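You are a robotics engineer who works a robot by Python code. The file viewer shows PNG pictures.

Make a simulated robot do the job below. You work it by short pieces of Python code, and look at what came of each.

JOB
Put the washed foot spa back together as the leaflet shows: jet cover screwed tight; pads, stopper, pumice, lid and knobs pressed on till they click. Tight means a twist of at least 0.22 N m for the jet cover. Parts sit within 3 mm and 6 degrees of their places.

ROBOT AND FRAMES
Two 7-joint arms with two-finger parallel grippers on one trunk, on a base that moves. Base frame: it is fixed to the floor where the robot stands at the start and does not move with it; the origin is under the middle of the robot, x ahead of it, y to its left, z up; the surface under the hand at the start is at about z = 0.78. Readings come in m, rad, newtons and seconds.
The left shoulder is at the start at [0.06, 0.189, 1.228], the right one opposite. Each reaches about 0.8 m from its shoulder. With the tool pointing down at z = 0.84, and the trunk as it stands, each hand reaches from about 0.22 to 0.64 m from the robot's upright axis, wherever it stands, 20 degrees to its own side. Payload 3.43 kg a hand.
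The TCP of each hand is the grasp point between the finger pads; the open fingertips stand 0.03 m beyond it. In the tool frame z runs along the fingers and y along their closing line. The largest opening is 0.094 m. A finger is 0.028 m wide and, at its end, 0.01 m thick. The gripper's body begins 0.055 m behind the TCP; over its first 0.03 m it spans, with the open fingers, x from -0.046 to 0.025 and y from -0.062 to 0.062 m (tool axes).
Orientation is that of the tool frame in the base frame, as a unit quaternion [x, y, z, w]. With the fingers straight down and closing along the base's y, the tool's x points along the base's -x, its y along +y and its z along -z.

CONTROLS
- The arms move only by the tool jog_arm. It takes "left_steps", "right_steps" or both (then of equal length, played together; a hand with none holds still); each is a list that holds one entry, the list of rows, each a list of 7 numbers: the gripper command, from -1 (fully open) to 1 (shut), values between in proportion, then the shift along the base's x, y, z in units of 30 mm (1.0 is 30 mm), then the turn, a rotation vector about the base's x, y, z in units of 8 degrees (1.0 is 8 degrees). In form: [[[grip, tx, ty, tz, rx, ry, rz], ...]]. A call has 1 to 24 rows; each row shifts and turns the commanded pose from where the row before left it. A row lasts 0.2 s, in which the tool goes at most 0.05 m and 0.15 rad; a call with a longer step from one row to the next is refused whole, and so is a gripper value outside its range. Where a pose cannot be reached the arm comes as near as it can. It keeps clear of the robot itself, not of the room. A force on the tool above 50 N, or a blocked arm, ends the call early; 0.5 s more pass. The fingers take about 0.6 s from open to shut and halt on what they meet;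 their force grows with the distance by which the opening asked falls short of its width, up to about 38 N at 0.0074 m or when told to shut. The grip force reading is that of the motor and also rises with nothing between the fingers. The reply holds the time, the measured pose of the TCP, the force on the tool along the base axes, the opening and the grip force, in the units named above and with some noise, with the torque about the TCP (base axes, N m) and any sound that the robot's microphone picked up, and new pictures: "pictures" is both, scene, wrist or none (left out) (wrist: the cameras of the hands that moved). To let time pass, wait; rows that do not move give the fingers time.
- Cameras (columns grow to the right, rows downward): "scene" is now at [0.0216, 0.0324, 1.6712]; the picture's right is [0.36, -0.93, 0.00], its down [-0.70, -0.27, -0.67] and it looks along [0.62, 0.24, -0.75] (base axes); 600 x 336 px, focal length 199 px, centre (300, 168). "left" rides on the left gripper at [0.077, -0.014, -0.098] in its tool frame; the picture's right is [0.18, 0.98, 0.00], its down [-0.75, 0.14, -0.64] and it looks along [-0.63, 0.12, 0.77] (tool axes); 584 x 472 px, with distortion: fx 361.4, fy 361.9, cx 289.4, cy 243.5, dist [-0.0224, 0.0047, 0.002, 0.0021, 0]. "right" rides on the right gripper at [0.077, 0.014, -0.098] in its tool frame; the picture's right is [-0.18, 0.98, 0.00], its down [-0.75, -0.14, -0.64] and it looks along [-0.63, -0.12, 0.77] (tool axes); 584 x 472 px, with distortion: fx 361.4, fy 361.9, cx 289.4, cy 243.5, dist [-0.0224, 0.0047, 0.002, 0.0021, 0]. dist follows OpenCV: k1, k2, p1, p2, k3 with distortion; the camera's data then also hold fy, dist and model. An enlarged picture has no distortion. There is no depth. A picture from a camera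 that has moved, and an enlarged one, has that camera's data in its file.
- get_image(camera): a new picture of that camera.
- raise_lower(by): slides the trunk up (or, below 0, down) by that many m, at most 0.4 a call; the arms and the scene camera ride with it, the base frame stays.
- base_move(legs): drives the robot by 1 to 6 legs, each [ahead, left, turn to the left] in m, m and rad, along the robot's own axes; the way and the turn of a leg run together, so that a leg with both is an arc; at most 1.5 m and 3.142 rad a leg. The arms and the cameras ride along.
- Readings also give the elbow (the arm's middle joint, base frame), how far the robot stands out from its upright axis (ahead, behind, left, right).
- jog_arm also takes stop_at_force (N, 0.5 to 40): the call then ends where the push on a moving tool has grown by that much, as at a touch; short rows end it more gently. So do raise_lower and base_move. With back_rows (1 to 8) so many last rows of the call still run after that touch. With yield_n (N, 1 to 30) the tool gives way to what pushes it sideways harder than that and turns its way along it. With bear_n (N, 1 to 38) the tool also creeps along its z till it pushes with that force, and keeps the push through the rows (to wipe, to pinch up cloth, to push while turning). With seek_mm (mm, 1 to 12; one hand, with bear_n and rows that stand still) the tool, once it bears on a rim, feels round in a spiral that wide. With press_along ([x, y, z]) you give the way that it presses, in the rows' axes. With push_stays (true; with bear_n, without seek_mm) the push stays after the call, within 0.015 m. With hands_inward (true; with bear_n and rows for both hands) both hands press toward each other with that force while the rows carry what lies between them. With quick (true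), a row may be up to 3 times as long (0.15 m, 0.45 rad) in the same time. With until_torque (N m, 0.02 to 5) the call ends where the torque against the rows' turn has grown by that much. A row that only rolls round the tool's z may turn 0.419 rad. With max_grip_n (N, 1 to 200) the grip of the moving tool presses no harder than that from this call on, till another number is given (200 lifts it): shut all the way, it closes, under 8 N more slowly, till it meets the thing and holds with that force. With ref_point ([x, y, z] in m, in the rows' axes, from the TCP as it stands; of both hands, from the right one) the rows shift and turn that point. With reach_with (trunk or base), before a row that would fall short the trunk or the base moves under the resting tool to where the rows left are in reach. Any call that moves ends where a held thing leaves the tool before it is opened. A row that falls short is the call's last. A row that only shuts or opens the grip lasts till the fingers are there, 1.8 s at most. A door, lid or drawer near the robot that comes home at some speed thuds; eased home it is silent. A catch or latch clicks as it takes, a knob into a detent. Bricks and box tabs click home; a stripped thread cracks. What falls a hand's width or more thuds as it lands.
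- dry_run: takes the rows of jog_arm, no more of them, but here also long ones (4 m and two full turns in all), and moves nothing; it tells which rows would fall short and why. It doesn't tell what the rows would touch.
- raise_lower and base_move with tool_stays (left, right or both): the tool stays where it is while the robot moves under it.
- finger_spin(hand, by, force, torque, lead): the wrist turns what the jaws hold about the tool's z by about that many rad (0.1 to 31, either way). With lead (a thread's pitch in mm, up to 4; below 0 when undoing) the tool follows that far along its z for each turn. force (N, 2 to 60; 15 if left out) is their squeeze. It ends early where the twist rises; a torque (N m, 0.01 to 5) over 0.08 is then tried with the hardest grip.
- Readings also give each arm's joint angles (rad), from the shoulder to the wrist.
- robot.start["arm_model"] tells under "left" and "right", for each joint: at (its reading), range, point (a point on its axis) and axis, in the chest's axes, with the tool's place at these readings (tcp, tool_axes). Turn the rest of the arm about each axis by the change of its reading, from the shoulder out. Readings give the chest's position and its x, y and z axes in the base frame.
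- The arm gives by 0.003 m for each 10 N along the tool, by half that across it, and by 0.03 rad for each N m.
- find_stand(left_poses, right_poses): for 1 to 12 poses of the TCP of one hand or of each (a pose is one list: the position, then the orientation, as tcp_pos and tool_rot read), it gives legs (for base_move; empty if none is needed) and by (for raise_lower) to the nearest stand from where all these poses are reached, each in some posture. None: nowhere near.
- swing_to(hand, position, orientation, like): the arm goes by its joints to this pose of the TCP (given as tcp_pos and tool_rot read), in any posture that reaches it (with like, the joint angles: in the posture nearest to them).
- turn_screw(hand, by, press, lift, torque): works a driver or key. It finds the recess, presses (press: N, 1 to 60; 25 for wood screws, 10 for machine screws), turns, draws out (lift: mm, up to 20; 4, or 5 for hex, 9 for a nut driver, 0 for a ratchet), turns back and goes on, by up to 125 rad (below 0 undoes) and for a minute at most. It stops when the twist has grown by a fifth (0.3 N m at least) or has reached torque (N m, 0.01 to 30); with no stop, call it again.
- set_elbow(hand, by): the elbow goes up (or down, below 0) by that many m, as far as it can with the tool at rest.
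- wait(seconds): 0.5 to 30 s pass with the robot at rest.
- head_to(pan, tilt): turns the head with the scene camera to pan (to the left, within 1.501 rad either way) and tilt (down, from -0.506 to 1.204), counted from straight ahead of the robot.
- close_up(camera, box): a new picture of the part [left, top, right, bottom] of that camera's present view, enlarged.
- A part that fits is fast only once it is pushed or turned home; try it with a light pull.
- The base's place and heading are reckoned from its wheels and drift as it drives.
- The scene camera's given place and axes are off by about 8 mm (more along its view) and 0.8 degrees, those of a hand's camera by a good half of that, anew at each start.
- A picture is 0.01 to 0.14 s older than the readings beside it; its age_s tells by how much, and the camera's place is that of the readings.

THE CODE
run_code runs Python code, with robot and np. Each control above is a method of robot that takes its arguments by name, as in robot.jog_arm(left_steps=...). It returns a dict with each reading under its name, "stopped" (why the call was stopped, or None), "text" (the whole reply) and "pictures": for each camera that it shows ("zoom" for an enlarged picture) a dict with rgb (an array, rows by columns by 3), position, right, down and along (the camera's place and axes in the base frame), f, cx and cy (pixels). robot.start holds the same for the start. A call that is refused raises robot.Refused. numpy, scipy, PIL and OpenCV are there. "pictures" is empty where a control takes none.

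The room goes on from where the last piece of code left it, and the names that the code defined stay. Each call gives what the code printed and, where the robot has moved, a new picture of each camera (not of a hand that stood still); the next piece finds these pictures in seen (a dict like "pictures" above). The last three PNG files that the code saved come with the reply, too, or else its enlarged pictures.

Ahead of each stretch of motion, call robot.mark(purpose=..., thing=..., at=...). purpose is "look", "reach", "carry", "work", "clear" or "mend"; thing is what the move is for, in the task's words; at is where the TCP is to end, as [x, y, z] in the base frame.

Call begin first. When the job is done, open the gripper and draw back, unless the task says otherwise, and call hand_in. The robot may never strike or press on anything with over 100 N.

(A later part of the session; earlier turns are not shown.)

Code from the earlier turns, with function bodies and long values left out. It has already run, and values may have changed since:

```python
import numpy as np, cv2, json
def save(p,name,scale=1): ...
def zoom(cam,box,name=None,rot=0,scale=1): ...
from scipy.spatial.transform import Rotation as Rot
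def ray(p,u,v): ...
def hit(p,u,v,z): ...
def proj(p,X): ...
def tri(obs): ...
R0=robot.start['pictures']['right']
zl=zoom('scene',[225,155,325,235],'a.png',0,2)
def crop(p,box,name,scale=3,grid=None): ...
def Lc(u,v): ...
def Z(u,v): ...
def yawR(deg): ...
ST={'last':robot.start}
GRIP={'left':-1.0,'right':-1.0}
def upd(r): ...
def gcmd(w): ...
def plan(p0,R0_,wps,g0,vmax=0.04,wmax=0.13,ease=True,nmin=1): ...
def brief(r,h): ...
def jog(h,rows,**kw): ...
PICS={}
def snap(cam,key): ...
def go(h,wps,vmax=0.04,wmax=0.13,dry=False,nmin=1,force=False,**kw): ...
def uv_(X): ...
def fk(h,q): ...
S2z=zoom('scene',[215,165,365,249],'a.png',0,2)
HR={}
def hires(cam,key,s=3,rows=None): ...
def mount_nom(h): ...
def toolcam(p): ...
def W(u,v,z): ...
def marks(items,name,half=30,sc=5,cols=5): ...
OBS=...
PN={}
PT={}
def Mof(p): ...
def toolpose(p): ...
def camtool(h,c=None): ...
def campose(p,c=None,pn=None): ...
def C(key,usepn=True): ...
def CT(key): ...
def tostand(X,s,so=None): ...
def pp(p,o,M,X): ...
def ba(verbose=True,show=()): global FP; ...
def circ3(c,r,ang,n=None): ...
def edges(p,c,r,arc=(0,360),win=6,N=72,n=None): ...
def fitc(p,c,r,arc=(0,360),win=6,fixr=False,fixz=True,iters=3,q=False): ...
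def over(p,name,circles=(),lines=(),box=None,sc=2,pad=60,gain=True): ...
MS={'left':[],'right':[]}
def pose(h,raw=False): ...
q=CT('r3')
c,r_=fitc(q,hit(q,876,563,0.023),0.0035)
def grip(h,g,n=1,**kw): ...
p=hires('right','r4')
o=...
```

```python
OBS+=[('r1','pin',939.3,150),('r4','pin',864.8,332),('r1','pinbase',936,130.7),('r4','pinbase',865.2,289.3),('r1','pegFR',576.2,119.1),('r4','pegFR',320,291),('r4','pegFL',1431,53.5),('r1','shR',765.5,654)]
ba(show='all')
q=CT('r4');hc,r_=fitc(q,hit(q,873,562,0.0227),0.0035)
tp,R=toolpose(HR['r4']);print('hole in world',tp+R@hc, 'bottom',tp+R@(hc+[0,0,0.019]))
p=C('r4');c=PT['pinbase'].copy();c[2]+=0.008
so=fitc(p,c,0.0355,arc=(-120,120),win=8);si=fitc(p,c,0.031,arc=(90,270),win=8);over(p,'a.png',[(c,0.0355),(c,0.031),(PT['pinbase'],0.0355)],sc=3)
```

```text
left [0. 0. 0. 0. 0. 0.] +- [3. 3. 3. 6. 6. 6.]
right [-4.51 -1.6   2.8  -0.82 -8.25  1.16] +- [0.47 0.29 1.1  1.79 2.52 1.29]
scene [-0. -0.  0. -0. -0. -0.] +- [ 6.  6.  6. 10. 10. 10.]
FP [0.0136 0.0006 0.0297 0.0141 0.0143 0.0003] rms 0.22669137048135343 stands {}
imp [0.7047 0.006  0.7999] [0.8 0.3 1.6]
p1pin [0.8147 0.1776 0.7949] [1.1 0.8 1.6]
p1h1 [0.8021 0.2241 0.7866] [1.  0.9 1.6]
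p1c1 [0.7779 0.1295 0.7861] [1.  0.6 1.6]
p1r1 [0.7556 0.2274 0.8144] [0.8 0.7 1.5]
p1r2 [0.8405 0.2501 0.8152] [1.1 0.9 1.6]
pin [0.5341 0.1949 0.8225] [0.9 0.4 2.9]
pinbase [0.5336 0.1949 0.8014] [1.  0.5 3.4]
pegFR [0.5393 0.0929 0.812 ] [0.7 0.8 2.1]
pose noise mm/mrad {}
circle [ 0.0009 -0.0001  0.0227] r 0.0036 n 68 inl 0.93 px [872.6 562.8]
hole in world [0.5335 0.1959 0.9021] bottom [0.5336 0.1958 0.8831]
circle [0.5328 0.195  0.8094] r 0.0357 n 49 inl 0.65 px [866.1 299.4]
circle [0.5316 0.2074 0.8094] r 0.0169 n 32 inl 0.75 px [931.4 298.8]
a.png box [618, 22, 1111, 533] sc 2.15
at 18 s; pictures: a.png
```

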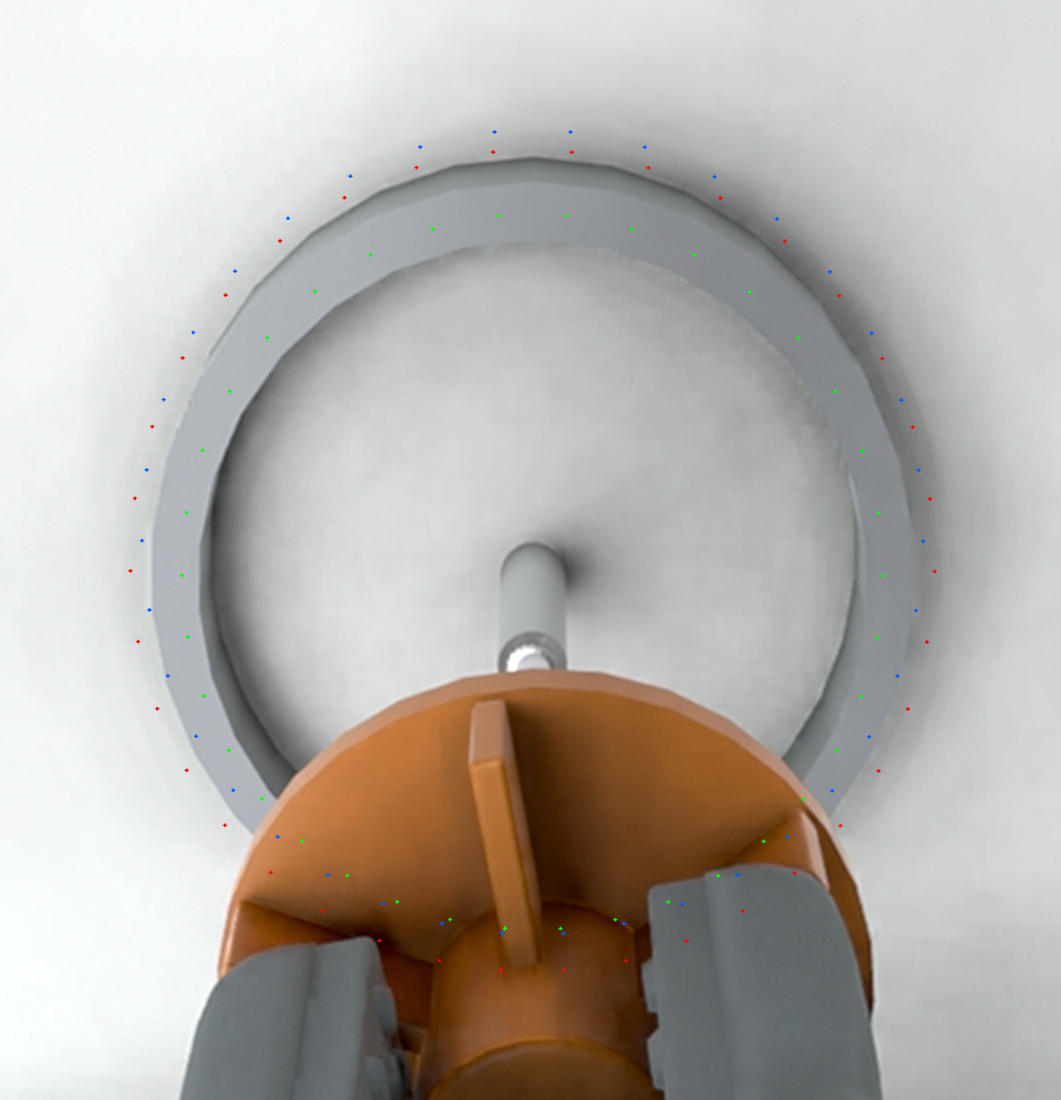

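```python
def place_tcp(target,off,R):
    """TCP place so that tool point off lies at target"""
    return np.array(target)-R.apply(off)
Rr=yawR(15.7)
T=place_tcp([0.5339,0.1949,0.801],hc+[0,0,0.019],Rr);print(T)
r=go('right',[(T+[0,0,0.029],Rr)],vmax=0.025)
print(pose('right')[0])
r=go('right',[(T+[0,0,-0.004],Rr)],vmax=0.005,stop_at_force=4)
print(pose('right')[0])
p=hires('right','r5');save(p,'a.png')
```

```text
[0.5348 0.1953 0.8427]
[19.8] right p=[0.5335 0.1952 0.8707] ypr=[15.9  0.1  0.1] F=[-0.4, -0.1, -0.8] T=[0.0, -0.03, 0.0] w=0.0145 ff=17.7 stop=None right joints allow a turn about the tool's z of: [5.585, -3.142]
[0.5356 0.1953 0.8706]
[21.0] right p=[0.534  0.1949 0.8638] ypr=[15.9  0.1  0.2] F=[-0.6, -0.5, 1.4] T=[-0.01, -0.02, -0.02] w=0.0145 ff=17.8 stop=stopped in row 4 (right hand): the force on the tool changed by as much as was asked; the commanded pose now lies on the row's line, as far along as the tool got right joints allow a turn about the tool's z of: [5.585, -3.142] | stopped in row 4 (right hand): the force on the tool changed by as much as was asked; the commanded pose now lies on the row's line, as far along as the tool got
[0.5344 0.1944 0.8638]
at 21 s; pictures: scene, right, a.png
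```

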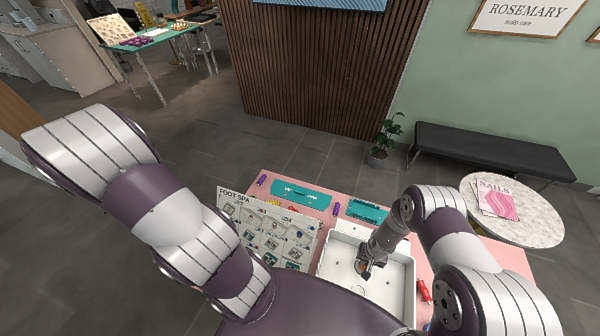

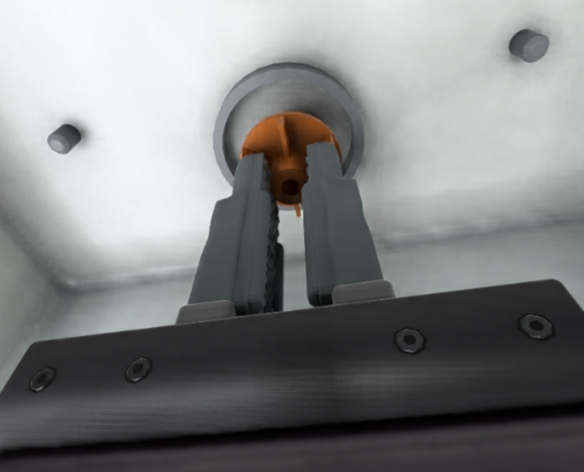

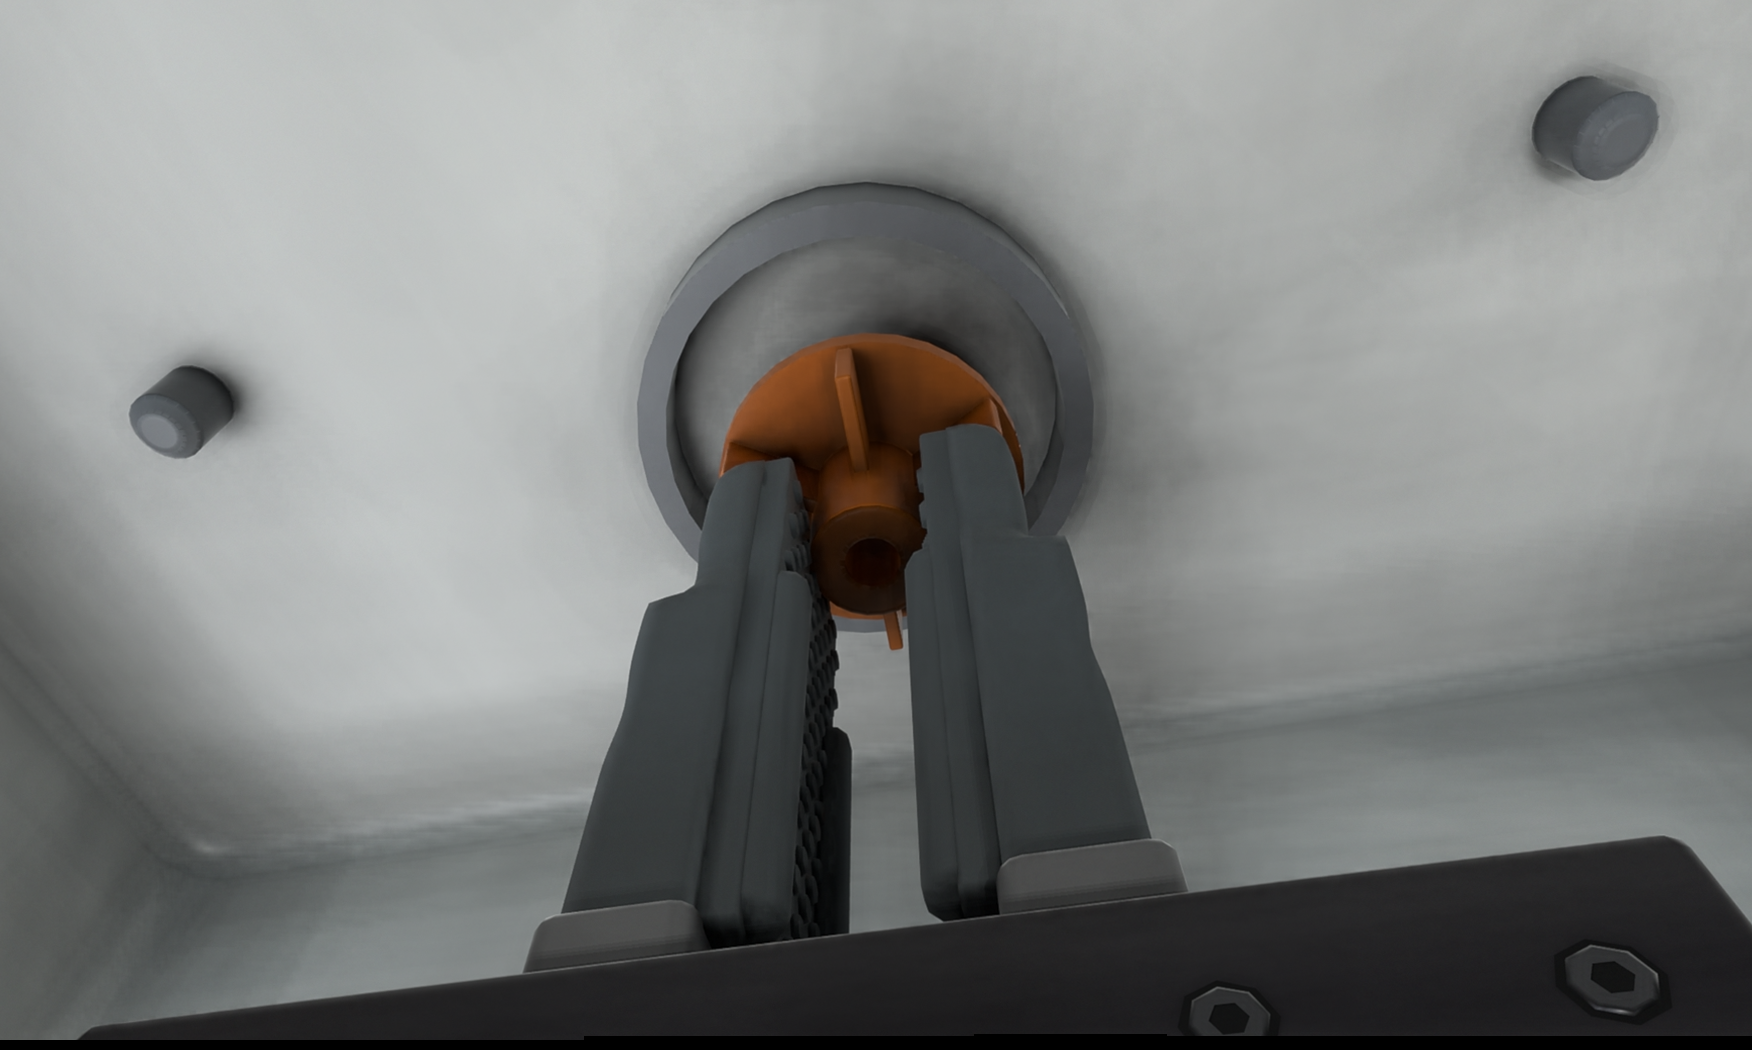

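```python
o=[('r5','pegFR',157,430),('r5','pegFL',1622,141)]
marks(o,'b.png',half=45,sc=4,cols=2)
q=CT('r5')
for z in (0.052,0.055,0.058):
    c0=hit(q,868,425,z);a=fitc(q,c0,0.0335,arc=(-100,100),win=10);b=fitc(q,c0,0.0285,arc=(-50,50),win=10)
over(q,'a.png',[a,b],sc=3)
```

```text
circle [0.0051 0.0003 0.052 ] r 0.0338 n 59 inl 0.81 px [869.2 430.3]
Traceback (most recent call last):
  File "code30", line 6, in <module>
    c0=hit(q,868,425,z);a=fitc(q,c0,0.0335,arc=(-100,100),win=10);b=fitc(q,c0,0.0285,arc=(-50,50),win=10)
                                                                    ~~~~^^^^^^^^^^^^^^^^^^^^^^^^^^^^^^^^^
  File "code22", line 27, in fitc
    s=least_squares(res,[c[0],c[1],r if fixz else c[2]],loss='cauchy',f_scale=0.12,x_scale=0.001);c[:2]=s.x[:2]
  File "code22", line 26, in res
    X=o+ds*((z-o[2])/ds[:,2])[:,None];return (np.linalg.norm(X[:,:2]-x[:2],axis=1)-rr)*1000
                     ~~^^^^^
IndexError: too many indices for array: array is 1-dimensional, but 2 were indexed
at 21 s; pictures: b.png
```

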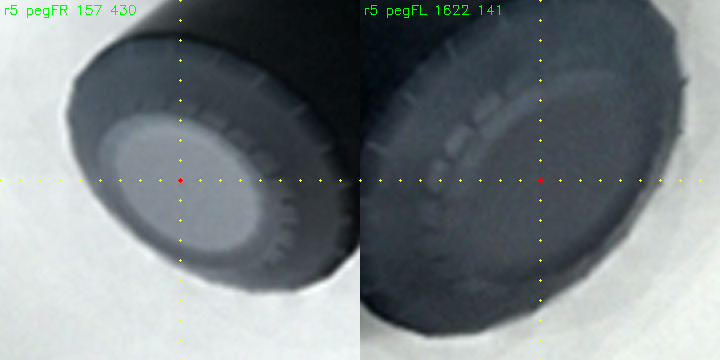

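```python
def polyfit_c(p,pts,z):
    X=np.array([hit(p,*e,z) for e in pts]);A=np.c_[2*X[:,:2],np.ones(len(X))];s=np.linalg.lstsq(A,(X[:,:2]**2).sum(1),rcond=None)[0]
    return np.array([s[0],s[1],z]),np.sqrt(s[2]+s[0]**2+s[1]**2)
OBS+=[('r5','pegFR',157.3,430.7),('r5','pegFL',1623,140)]
ba(show='all')
zt=0.809;cs=[]
for k,pts in [('r1',[(820,135),(935,261),(1056,125),(1030,200),(848,215)]),('r4',[(689,290),(866,107),(1043,280),(1020,385),(730,404)]),('r5',[(638,415),(866,206),(1094,405),(866,632),(690,552)])]:
    p=C(k);c,r_=polyfit_c(p,pts,zt);c,r_=fitc(p,c,r_,arc=(-125,125) if k!='r4' else (60,300),win=4);cs.append((c,r_));over(p,k+'.png',[(c,r_),(c,r_-0.0045),(c-[0,0,0.008],r_)],sc=2.5)
tp,R=toolpose(HR['r5']);print('hole',tp+R@(hc+[0,0,0.019]))
```

```text
left [0. 0. 0. 0. 0. 0.] +- [3. 3. 3. 6. 6. 6.]
right [-4.88 -1.41  2.75  0.6  -5.65  1.38] +- [0.45 0.29 1.1  1.79 2.34 1.3 ]
scene [-0.  0. -0.  0. -0. -0.] +- [ 6.  6.  6. 10. 10. 10.]
FP [0.0136 0.0006 0.0298 0.014  0.0144 0.0004] rms 0.2996760155253467 stands {}
imp [0.704  0.0057 0.801 ] [0.7 0.4 1.6]
p1pin [0.8138 0.1769 0.7949] [1.  0.8 1.6]
p1h1 [0.8013 0.2233 0.7864] [1.  0.8 1.6]
p1c1 [0.7771 0.1288 0.7864] [0.9 0.6 1.6]
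p1r1 [0.755  0.2267 0.8143] [0.8 0.7 1.5]
p1r2 [0.8397 0.2493 0.8148] [1.1 0.9 1.6]
pin [0.5338 0.1943 0.8225] [0.9 0.4 2.7]
pinbase [0.5332 0.1942 0.8014] [0.9 0.4 3.1]
pegFR [0.5392 0.0918 0.8109] [0.6 0.6 1.7]
pegFL [0.4842 0.2842 0.8101] [0.6 1.6 3.1]
pose noise mm/mrad {'r5': [np.float64(0.3), np.float64(1.0), np.float64(0.2), np.float64(0.1), np.float64(-0.1), np.float64(1.2)]}
circle [0.5338 0.1942 0.809 ] r 0.0338 n 70 inl 0.91 px [936.9 138.7]
r1.png box [759, 0, 1115, 321] sc 2.50
circle [0.5339 0.1943 0.809 ] r 0.0338 n 67 inl 0.94 px [865.3 306.3]
r4.png box [628, 36, 1102, 528] sc 2.24
circle [0.5335 0.1942 0.809 ] r 0.0336 n 49 inl 0.98 px [865.1 446.1]
r5.png box [576, 126, 1152, 692] sc 1.94
hole [0.5335 0.1942 0.8221]
at 21 s; pictures: r1.png, r4.png, r5.png
```

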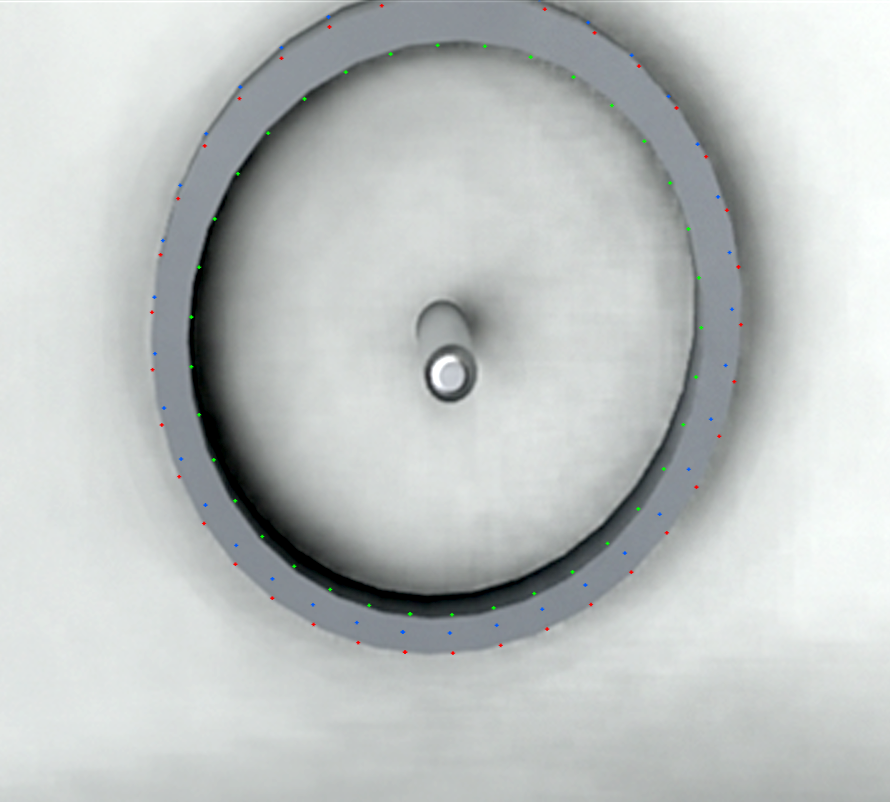

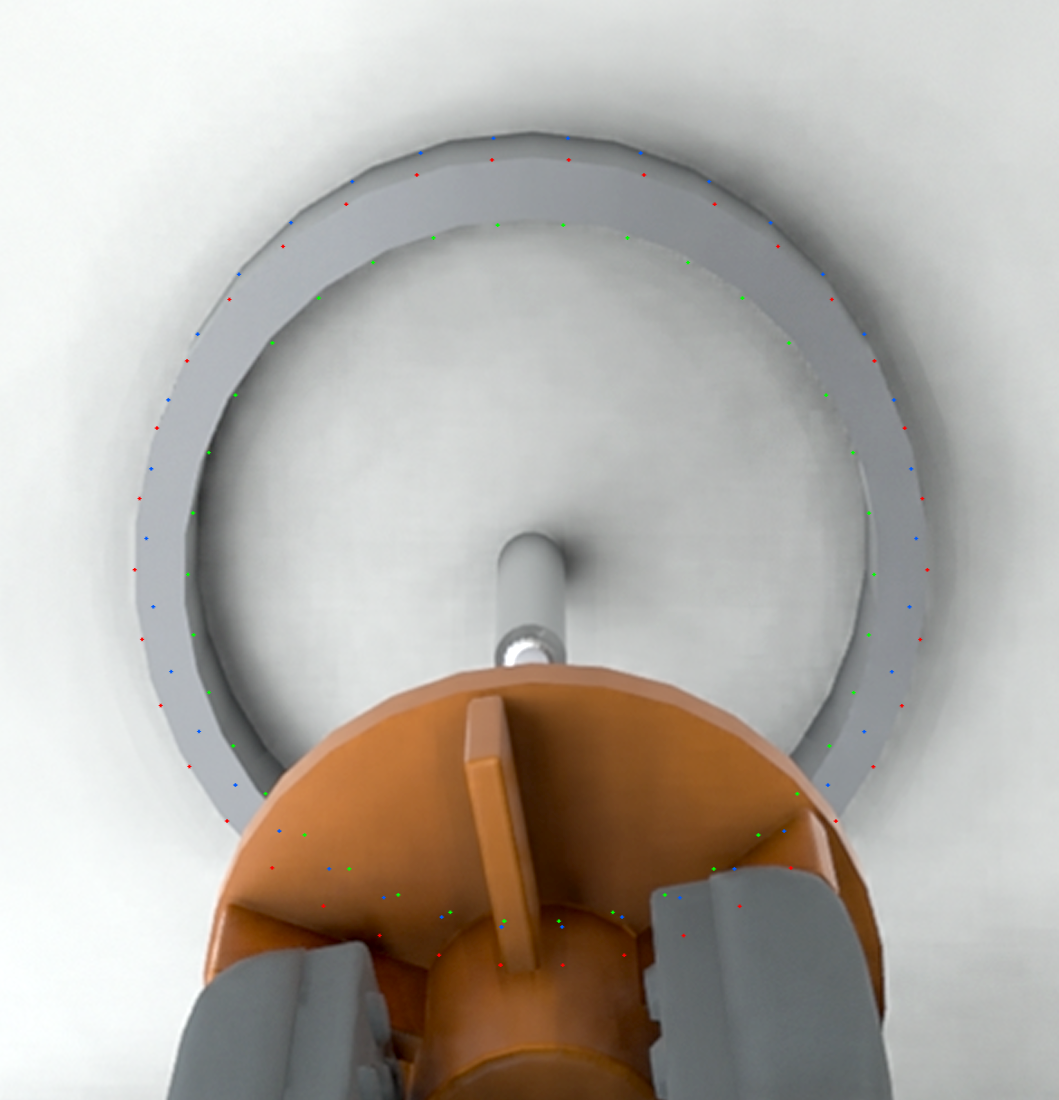

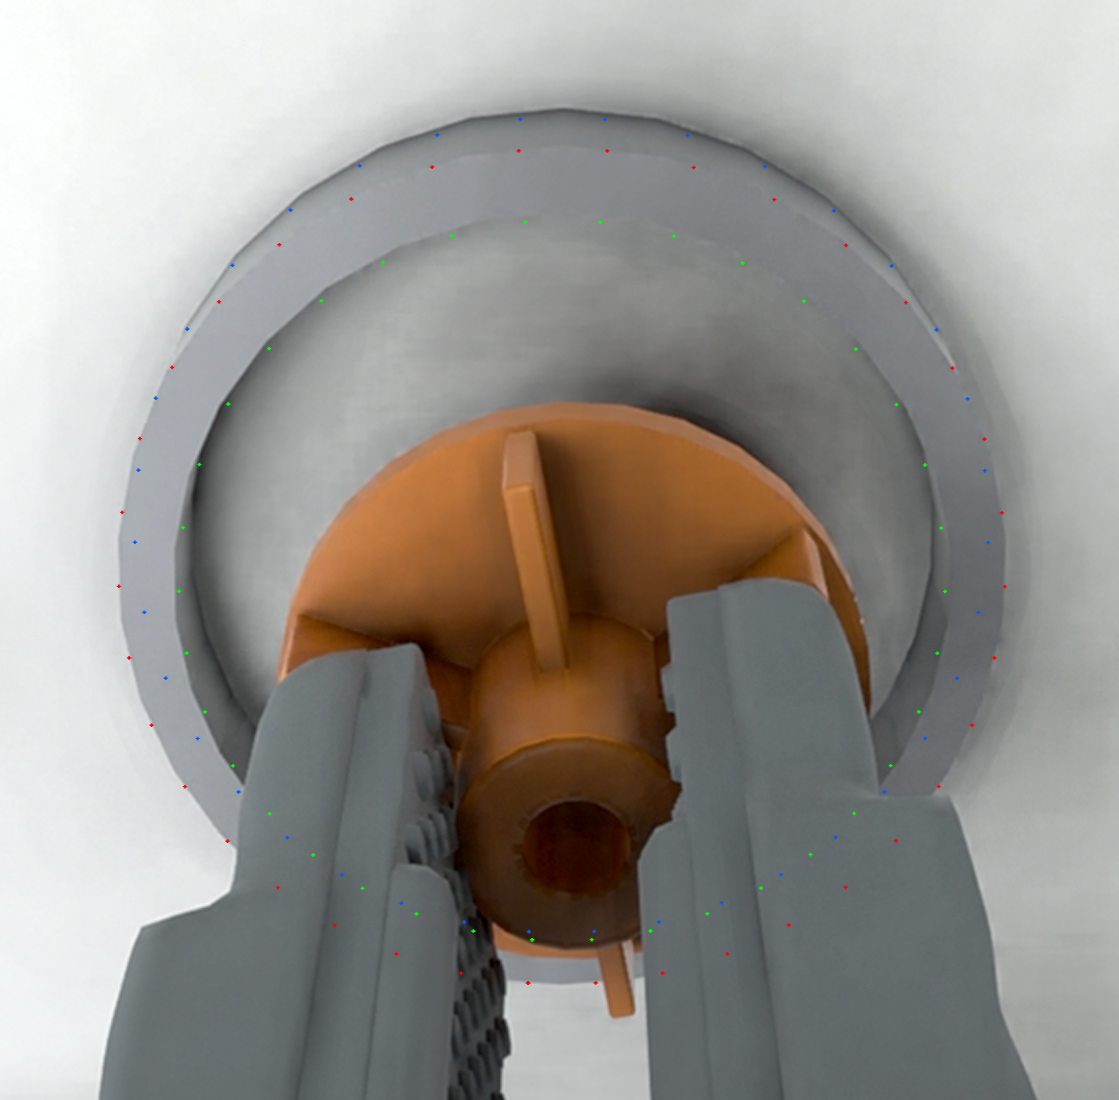

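```python
def tpose(key):
    tp,R=toolpose(HR[key]);pn=PN.get(key,np.zeros(6));return tp+pn[:3],Rot.from_rotvec(pn[3:]).as_matrix()@R
for k,(c,r_) in zip(['r1','r4','r5'],cs): OBS.append((k,'seat',*proj(C(k),c)[0]))
ba(show=('seat','pin','pinbase'))
q=CT('r5');hc,r_=fitc(q,hit(q,873,562,0.0227),0.0035);hb,_=fitc(q,hc,0.008,fixz=False)
d=fitc(q,hc+[0,0,0.017],0.021,arc=(-60,60),fixr=True,win=3)
tp,R=tpose('r5');print('hole',tp+R@(hc+[0,0,0.019]),'pin',PT['pin'],'seat',PT['seat'])
print('pin in tool',R.T@(PT['pin']-tp),'hole in tool',hc)
```

```text
left [0. 0. 0. 0. 0. 0.] +- [3. 3. 3. 6. 6. 6.]
right [-4.87 -1.4   2.76  0.63 -5.75  1.44] +- [0.46 0.29 1.1  1.78 2.34 1.29]
scene [-0.  0.  0.  0. -0.  0.] +- [ 6.  6.  6. 10. 10. 10.]
FP [0.0136 0.0006 0.0298 0.014  0.0144 0.0004] rms 0.29801069956481546 stands {}
pin [0.5341 0.1943 0.8215] [0.8 0.4 2.4]
pinbase [0.5335 0.1943 0.8003] [0.9 0.4 2.8]
seat [0.5343 0.1944 0.8074] [0.7 0.4 1.9]
pose noise mm/mrad {'r5': [np.float64(0.2), np.float64(1.0), np.float64(0.2), np.float64(0.2), np.float64(-0.1), np.float64(1.2)]}
circle [ 0.001  -0.0002  0.0227] r 0.0035 n 59 inl 1.00 px [872.2 562.3]
circle [ 0.001  -0.0003  0.023 ] r 0.0080 n 60 inl 0.98 px [871.4 561.6]
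circle [ 0.001  -0.0007  0.0397] r 0.0210 n 43 inl 0.95 px [867.7 497.9]
hole [0.5336 0.1952 0.8224] pin [0.5341 0.1943 0.8215] seat [0.5343 0.1944 0.8074]
pin in tool [ 0.0008 -0.0011  0.0426] hole in tool [ 0.001  -0.0002  0.0227]
at 21 s; pictures: none, as the robot has not moved
```

```python
def rel(h,ds,g=None,**kw):
    g=GRIP[h] if g is None else g
    return jog(h,[[g]+[float(x)/0.03 for x in d[:3]]+([float(x)/8 for x in d[3:]] if len(d)>3 else [0,0,0]) for d in ds],**kw)
r=rel('right',[[0.0004,-0.0007,0]]+[[0,0,-0.002]]*2+[[0,0,-0.004]]*5,stop_at_force=7)
print(pose('right')[0])
```

```text
[23.1] right p=[0.5338 0.1941 0.8399] ypr=[15.9  0.1  0.2] F=[-0.2, -0.3, -0.2] T=[0.0, 0.0, 0.0] w=0.0145 ff=17.3 stop=None right joints allow a turn about the tool's z of: [5.585, -3.142]
[0.5363 0.1944 0.8404]
at 23 s; pictures: scene, right
```

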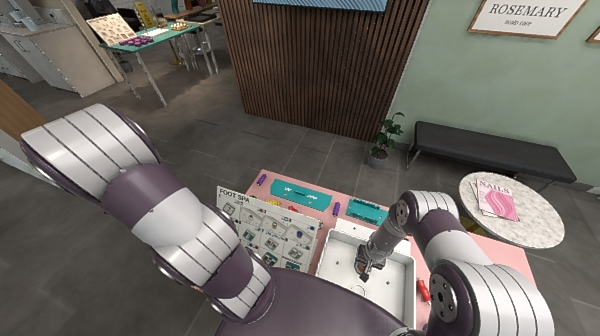

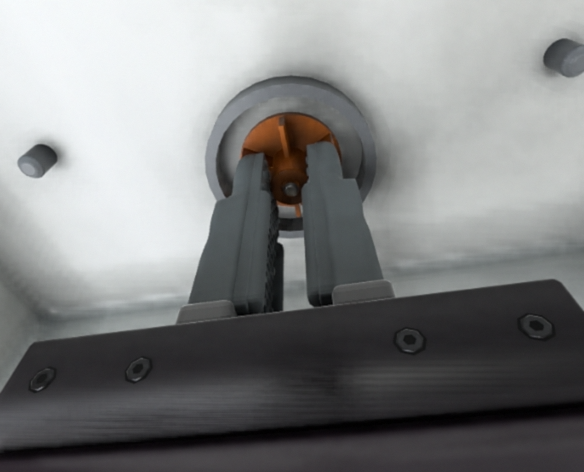

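```python
r=rel('right',[[0,0,-0.0015]]*4,stop_at_force=4)
p=hires('right','r6');crop(p,(560,150,1200,760),'a.png',2);print(toolpose(p)[0])
```

```text
[24.2] right p=[0.5338 0.1936 0.8398] ypr=[15.9  0.1  0.2] F=[0.8, 0.7, 1.3] T=[-0.01, -0.03, -0.01] w=0.0145 ff=17.4 stop=stopped in row 3 (right hand): the force on the tool changed by as much as was asked; the commanded pose now lies on the row's line, as far along as the tool got right joints allow a turn about the tool's z of: [5.585, -3.142] | stopped in row 3 (right hand): the force on the tool changed by as much as was asked; the commanded pose now lies on the row's line, as far along as the tool got
[0.5363 0.1939 0.8404]
at 24 s; pictures: scene, a.png
```

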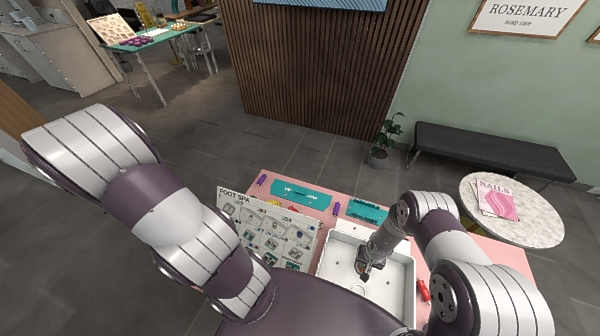

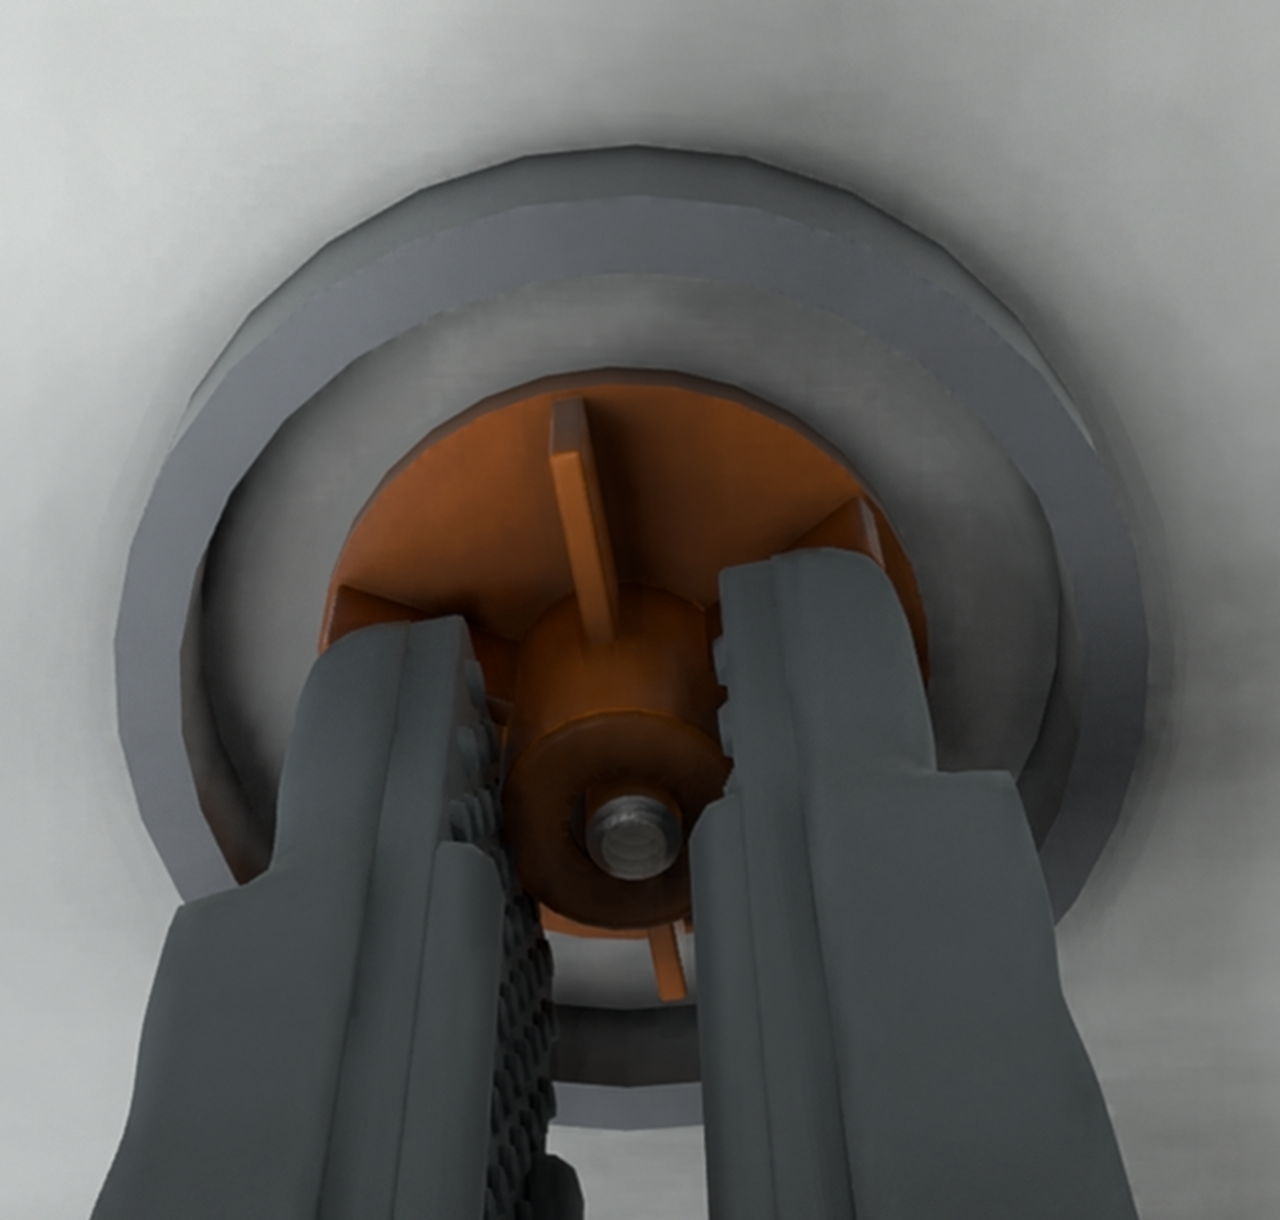

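```python
X,e=tri([(PICS['L4'],549,287),(S2z,10.5,85.5)]);print('card top left',uv_(X),e)
X,e=tri([(zl,250,50),(S2z,419,220)]);print('card top right',uv_(X),e)
p=C('l1');save(p,'a.png')
print(uv_(hit(p,1440,610,0.798)))
for uv in [(322,213),(362,190),(342,195)]: print(hit(R0,*uv,0.815),uv_(hit(R0,*uv,0.815)))
def pad(rows,n,g): return rows+[[rows[-1][0] if rows else g,0,0,0,0,0,0]]*(n-len(rows))
def go2(wl,wr,vmax=0.04,wmax=0.13,dry=False,**kw):
    rl=plan(*pose('left'),wl,GRIP['left'],vmax,wmax);rr=plan(*pose('right'),wr,GRIP['right'],vmax,wmax);n=max(len(rl),len(rr))
    rl=pad(rl,n,0);rr=pad(rr,n,0);assert n<=24,n
    t=robot.dry_run(left_steps=[rl],right_steps=[rr])['text']
    if dry: print(n,t);return
    if 'every row' not in t: raise RuntimeError('NOT RUN: '+t)
    r=upd(robot.jog_arm(left_steps=[rl],right_steps=[rr],**kw));GRIP['left']=rl[-1][0];GRIP['right']=rr[-1][0];brief(r,'left');brief(r,'right');return r
wl=[(W(0.60,0.63,1.125),yawR(-70),None),(W(0.70,0.62,1.10),yawR(-74),gcmd(0.075)),(W(0.705,0.62,1.0),yawR(-74),None)]
wr=[([0.535,0.194,0.94],None,None),([0.52,0.12,0.975],None,None),([0.48,-0.10,0.975],yawR(16),gcmd(0.04))]
go2(wl,wr,dry=True)
```

```text
card top left [0.574  0.6552 1.0447] [0.0014, 0.0014]
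card top right [0.5965 0.2392 1.0235] [0.0014, 0.0014]
[0.6966 0.618  0.798 ]
[ 0.4919 -0.1266  0.815 ] [ 0.4375 -0.258   0.815 ]
[ 0.4692 -0.0791  0.815 ] [ 0.4289 -0.2062  0.815 ]
[ 0.4717 -0.1015  0.815 ] [ 0.4251 -0.2283  0.815 ]
12 right hand would fall short: row 7, 8, 9, 10, 11, 12 (row 7: the arm would meet the robot's body; short by 0.009 m and 0.0 rad; another posture of the arm reaches the last pose; with reach_with the robot looks for a place from which the rows are in reach)
at 24 s; pictures: scene, a.png
```

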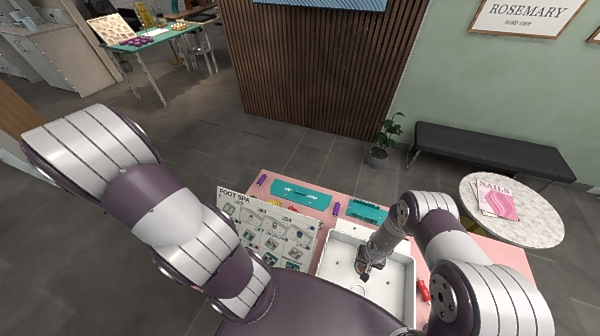

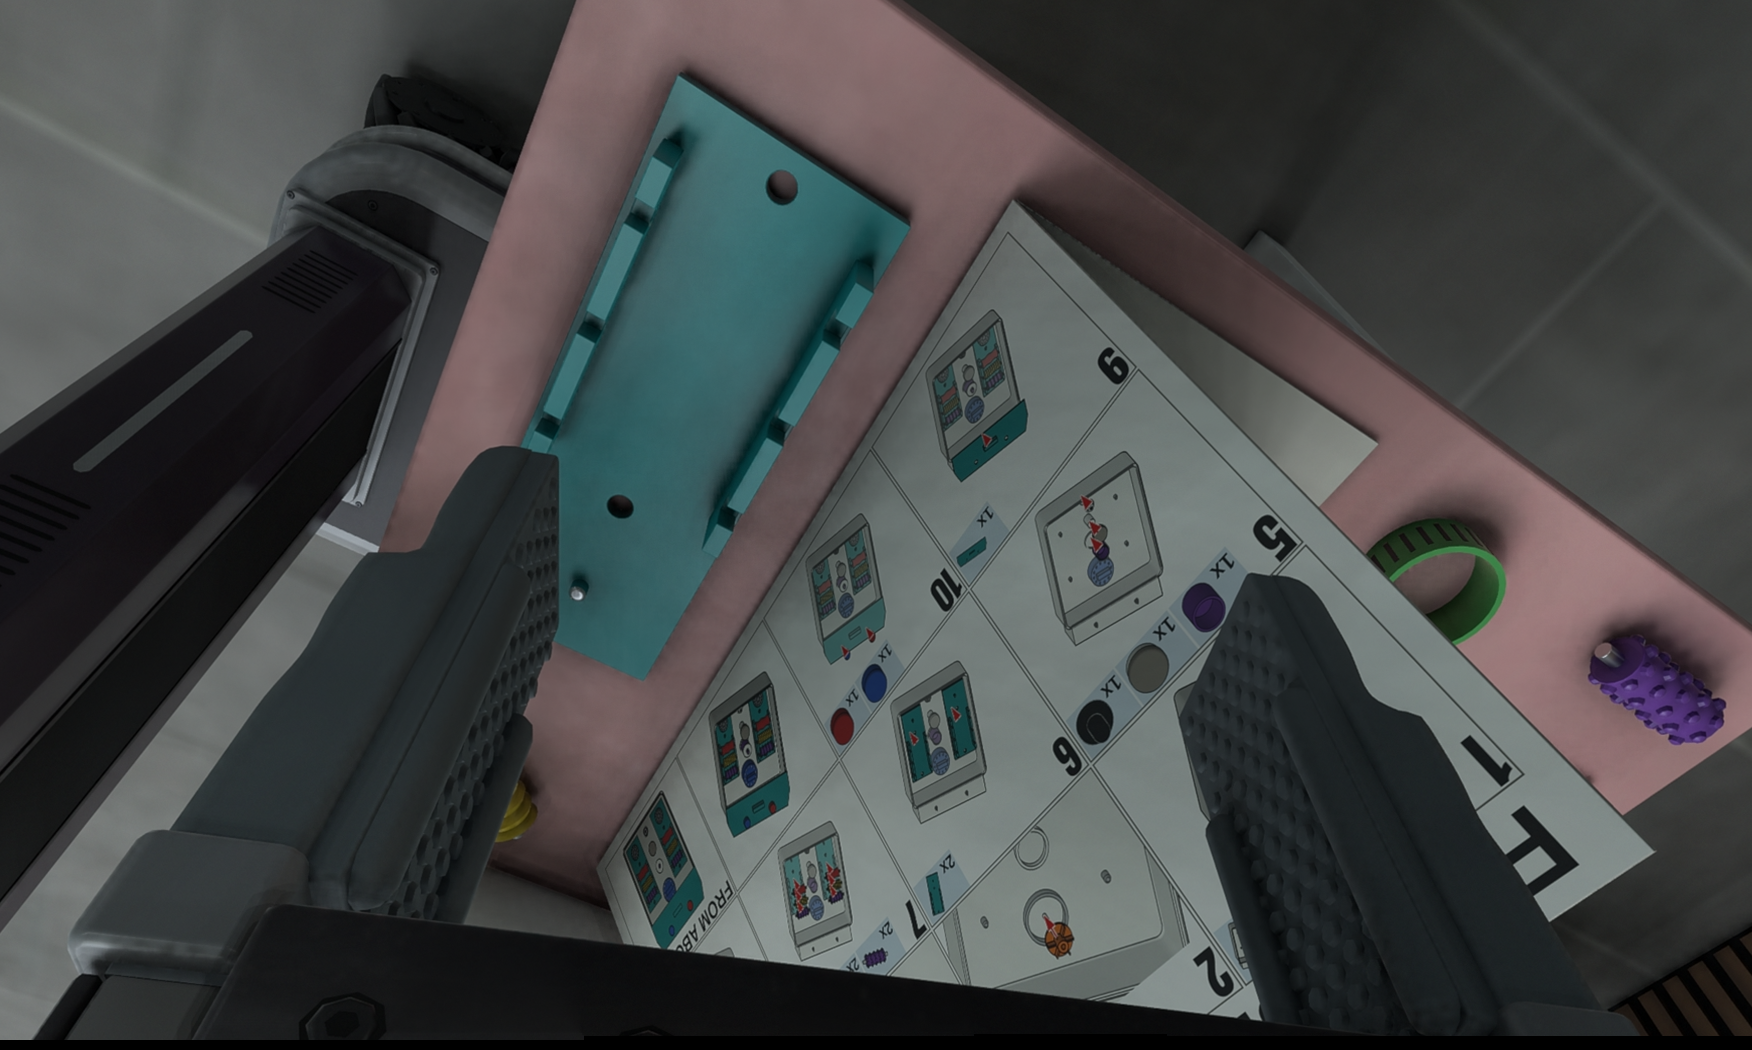

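```python
wr=[([0.535,0.194,0.93],yawR(25),None),([0.555,0.13,0.975],yawR(55),None),([0.54,-0.03,0.975],yawR(95),None),([0.475,-0.105,0.96],yawR(115.5),gcmd(0.04))]
go2(wl,wr,dry=True)
robot.mark(purpose='clear',thing='impeller',at=[0.535,0.194,0.93])
r=grip('right',gcmd(0.028))
robot.mark(purpose='reach',thing='green ring (left hand), jet cover (right hand)',at=list(map(float,W(0.697,0.618,0.82))))
r=go2(wl,wr)
print(r['left_joint angles'],r['right_joint angles'])
p=hires('left','l2');save(p,'a.png');p=hires('right','r7');save(p,'b.png')
```

```text
16 every row is in reach
[24.7] right p=[0.5334 0.194  0.8398] ypr=[15.9 -0.   0.1] F=[-0.2, 0.6, 1.3] T=[-0.02, 0.0, 0.02] w=0.0283 ff=0.0 stop=None right joints allow a turn about the tool's z of: [5.585, -3.142]
[29.7] left p=[0.5081 0.7911 1.0021] ypr=[-74.3  -0.1  -0.1] F=[0.6, 0.6, 0.2] T=[0.0, 0.03, 0.0] w=0.0753 ff=0.1 stop=None left joints allow a turn about the tool's z of: [0.698, -5.061] | right joints allow a turn about the tool's z of: [6.283, -2.967]
[29.7] right p=[ 0.4737 -0.1072  0.961 ] ypr=[115.4   0.   -0.2] F=[-0.3, -0.6, 0.1] T=[0.01, 0.0, 0.0] w=0.0401 ff=0.0 stop=None left joints allow a turn about the tool's z of: [0.698, -5.061] | right joints allow a turn about the tool's z of: [6.283, -2.967]
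[0.593, 0.906, 0.15, 1.299, 0.0, 0.787, -2.18] [1.019, 0.098, 0.963, 1.986, 0.019, 0.091, -2.763]
at 30 s; pictures: scene, right, left, a.png, b.png
```

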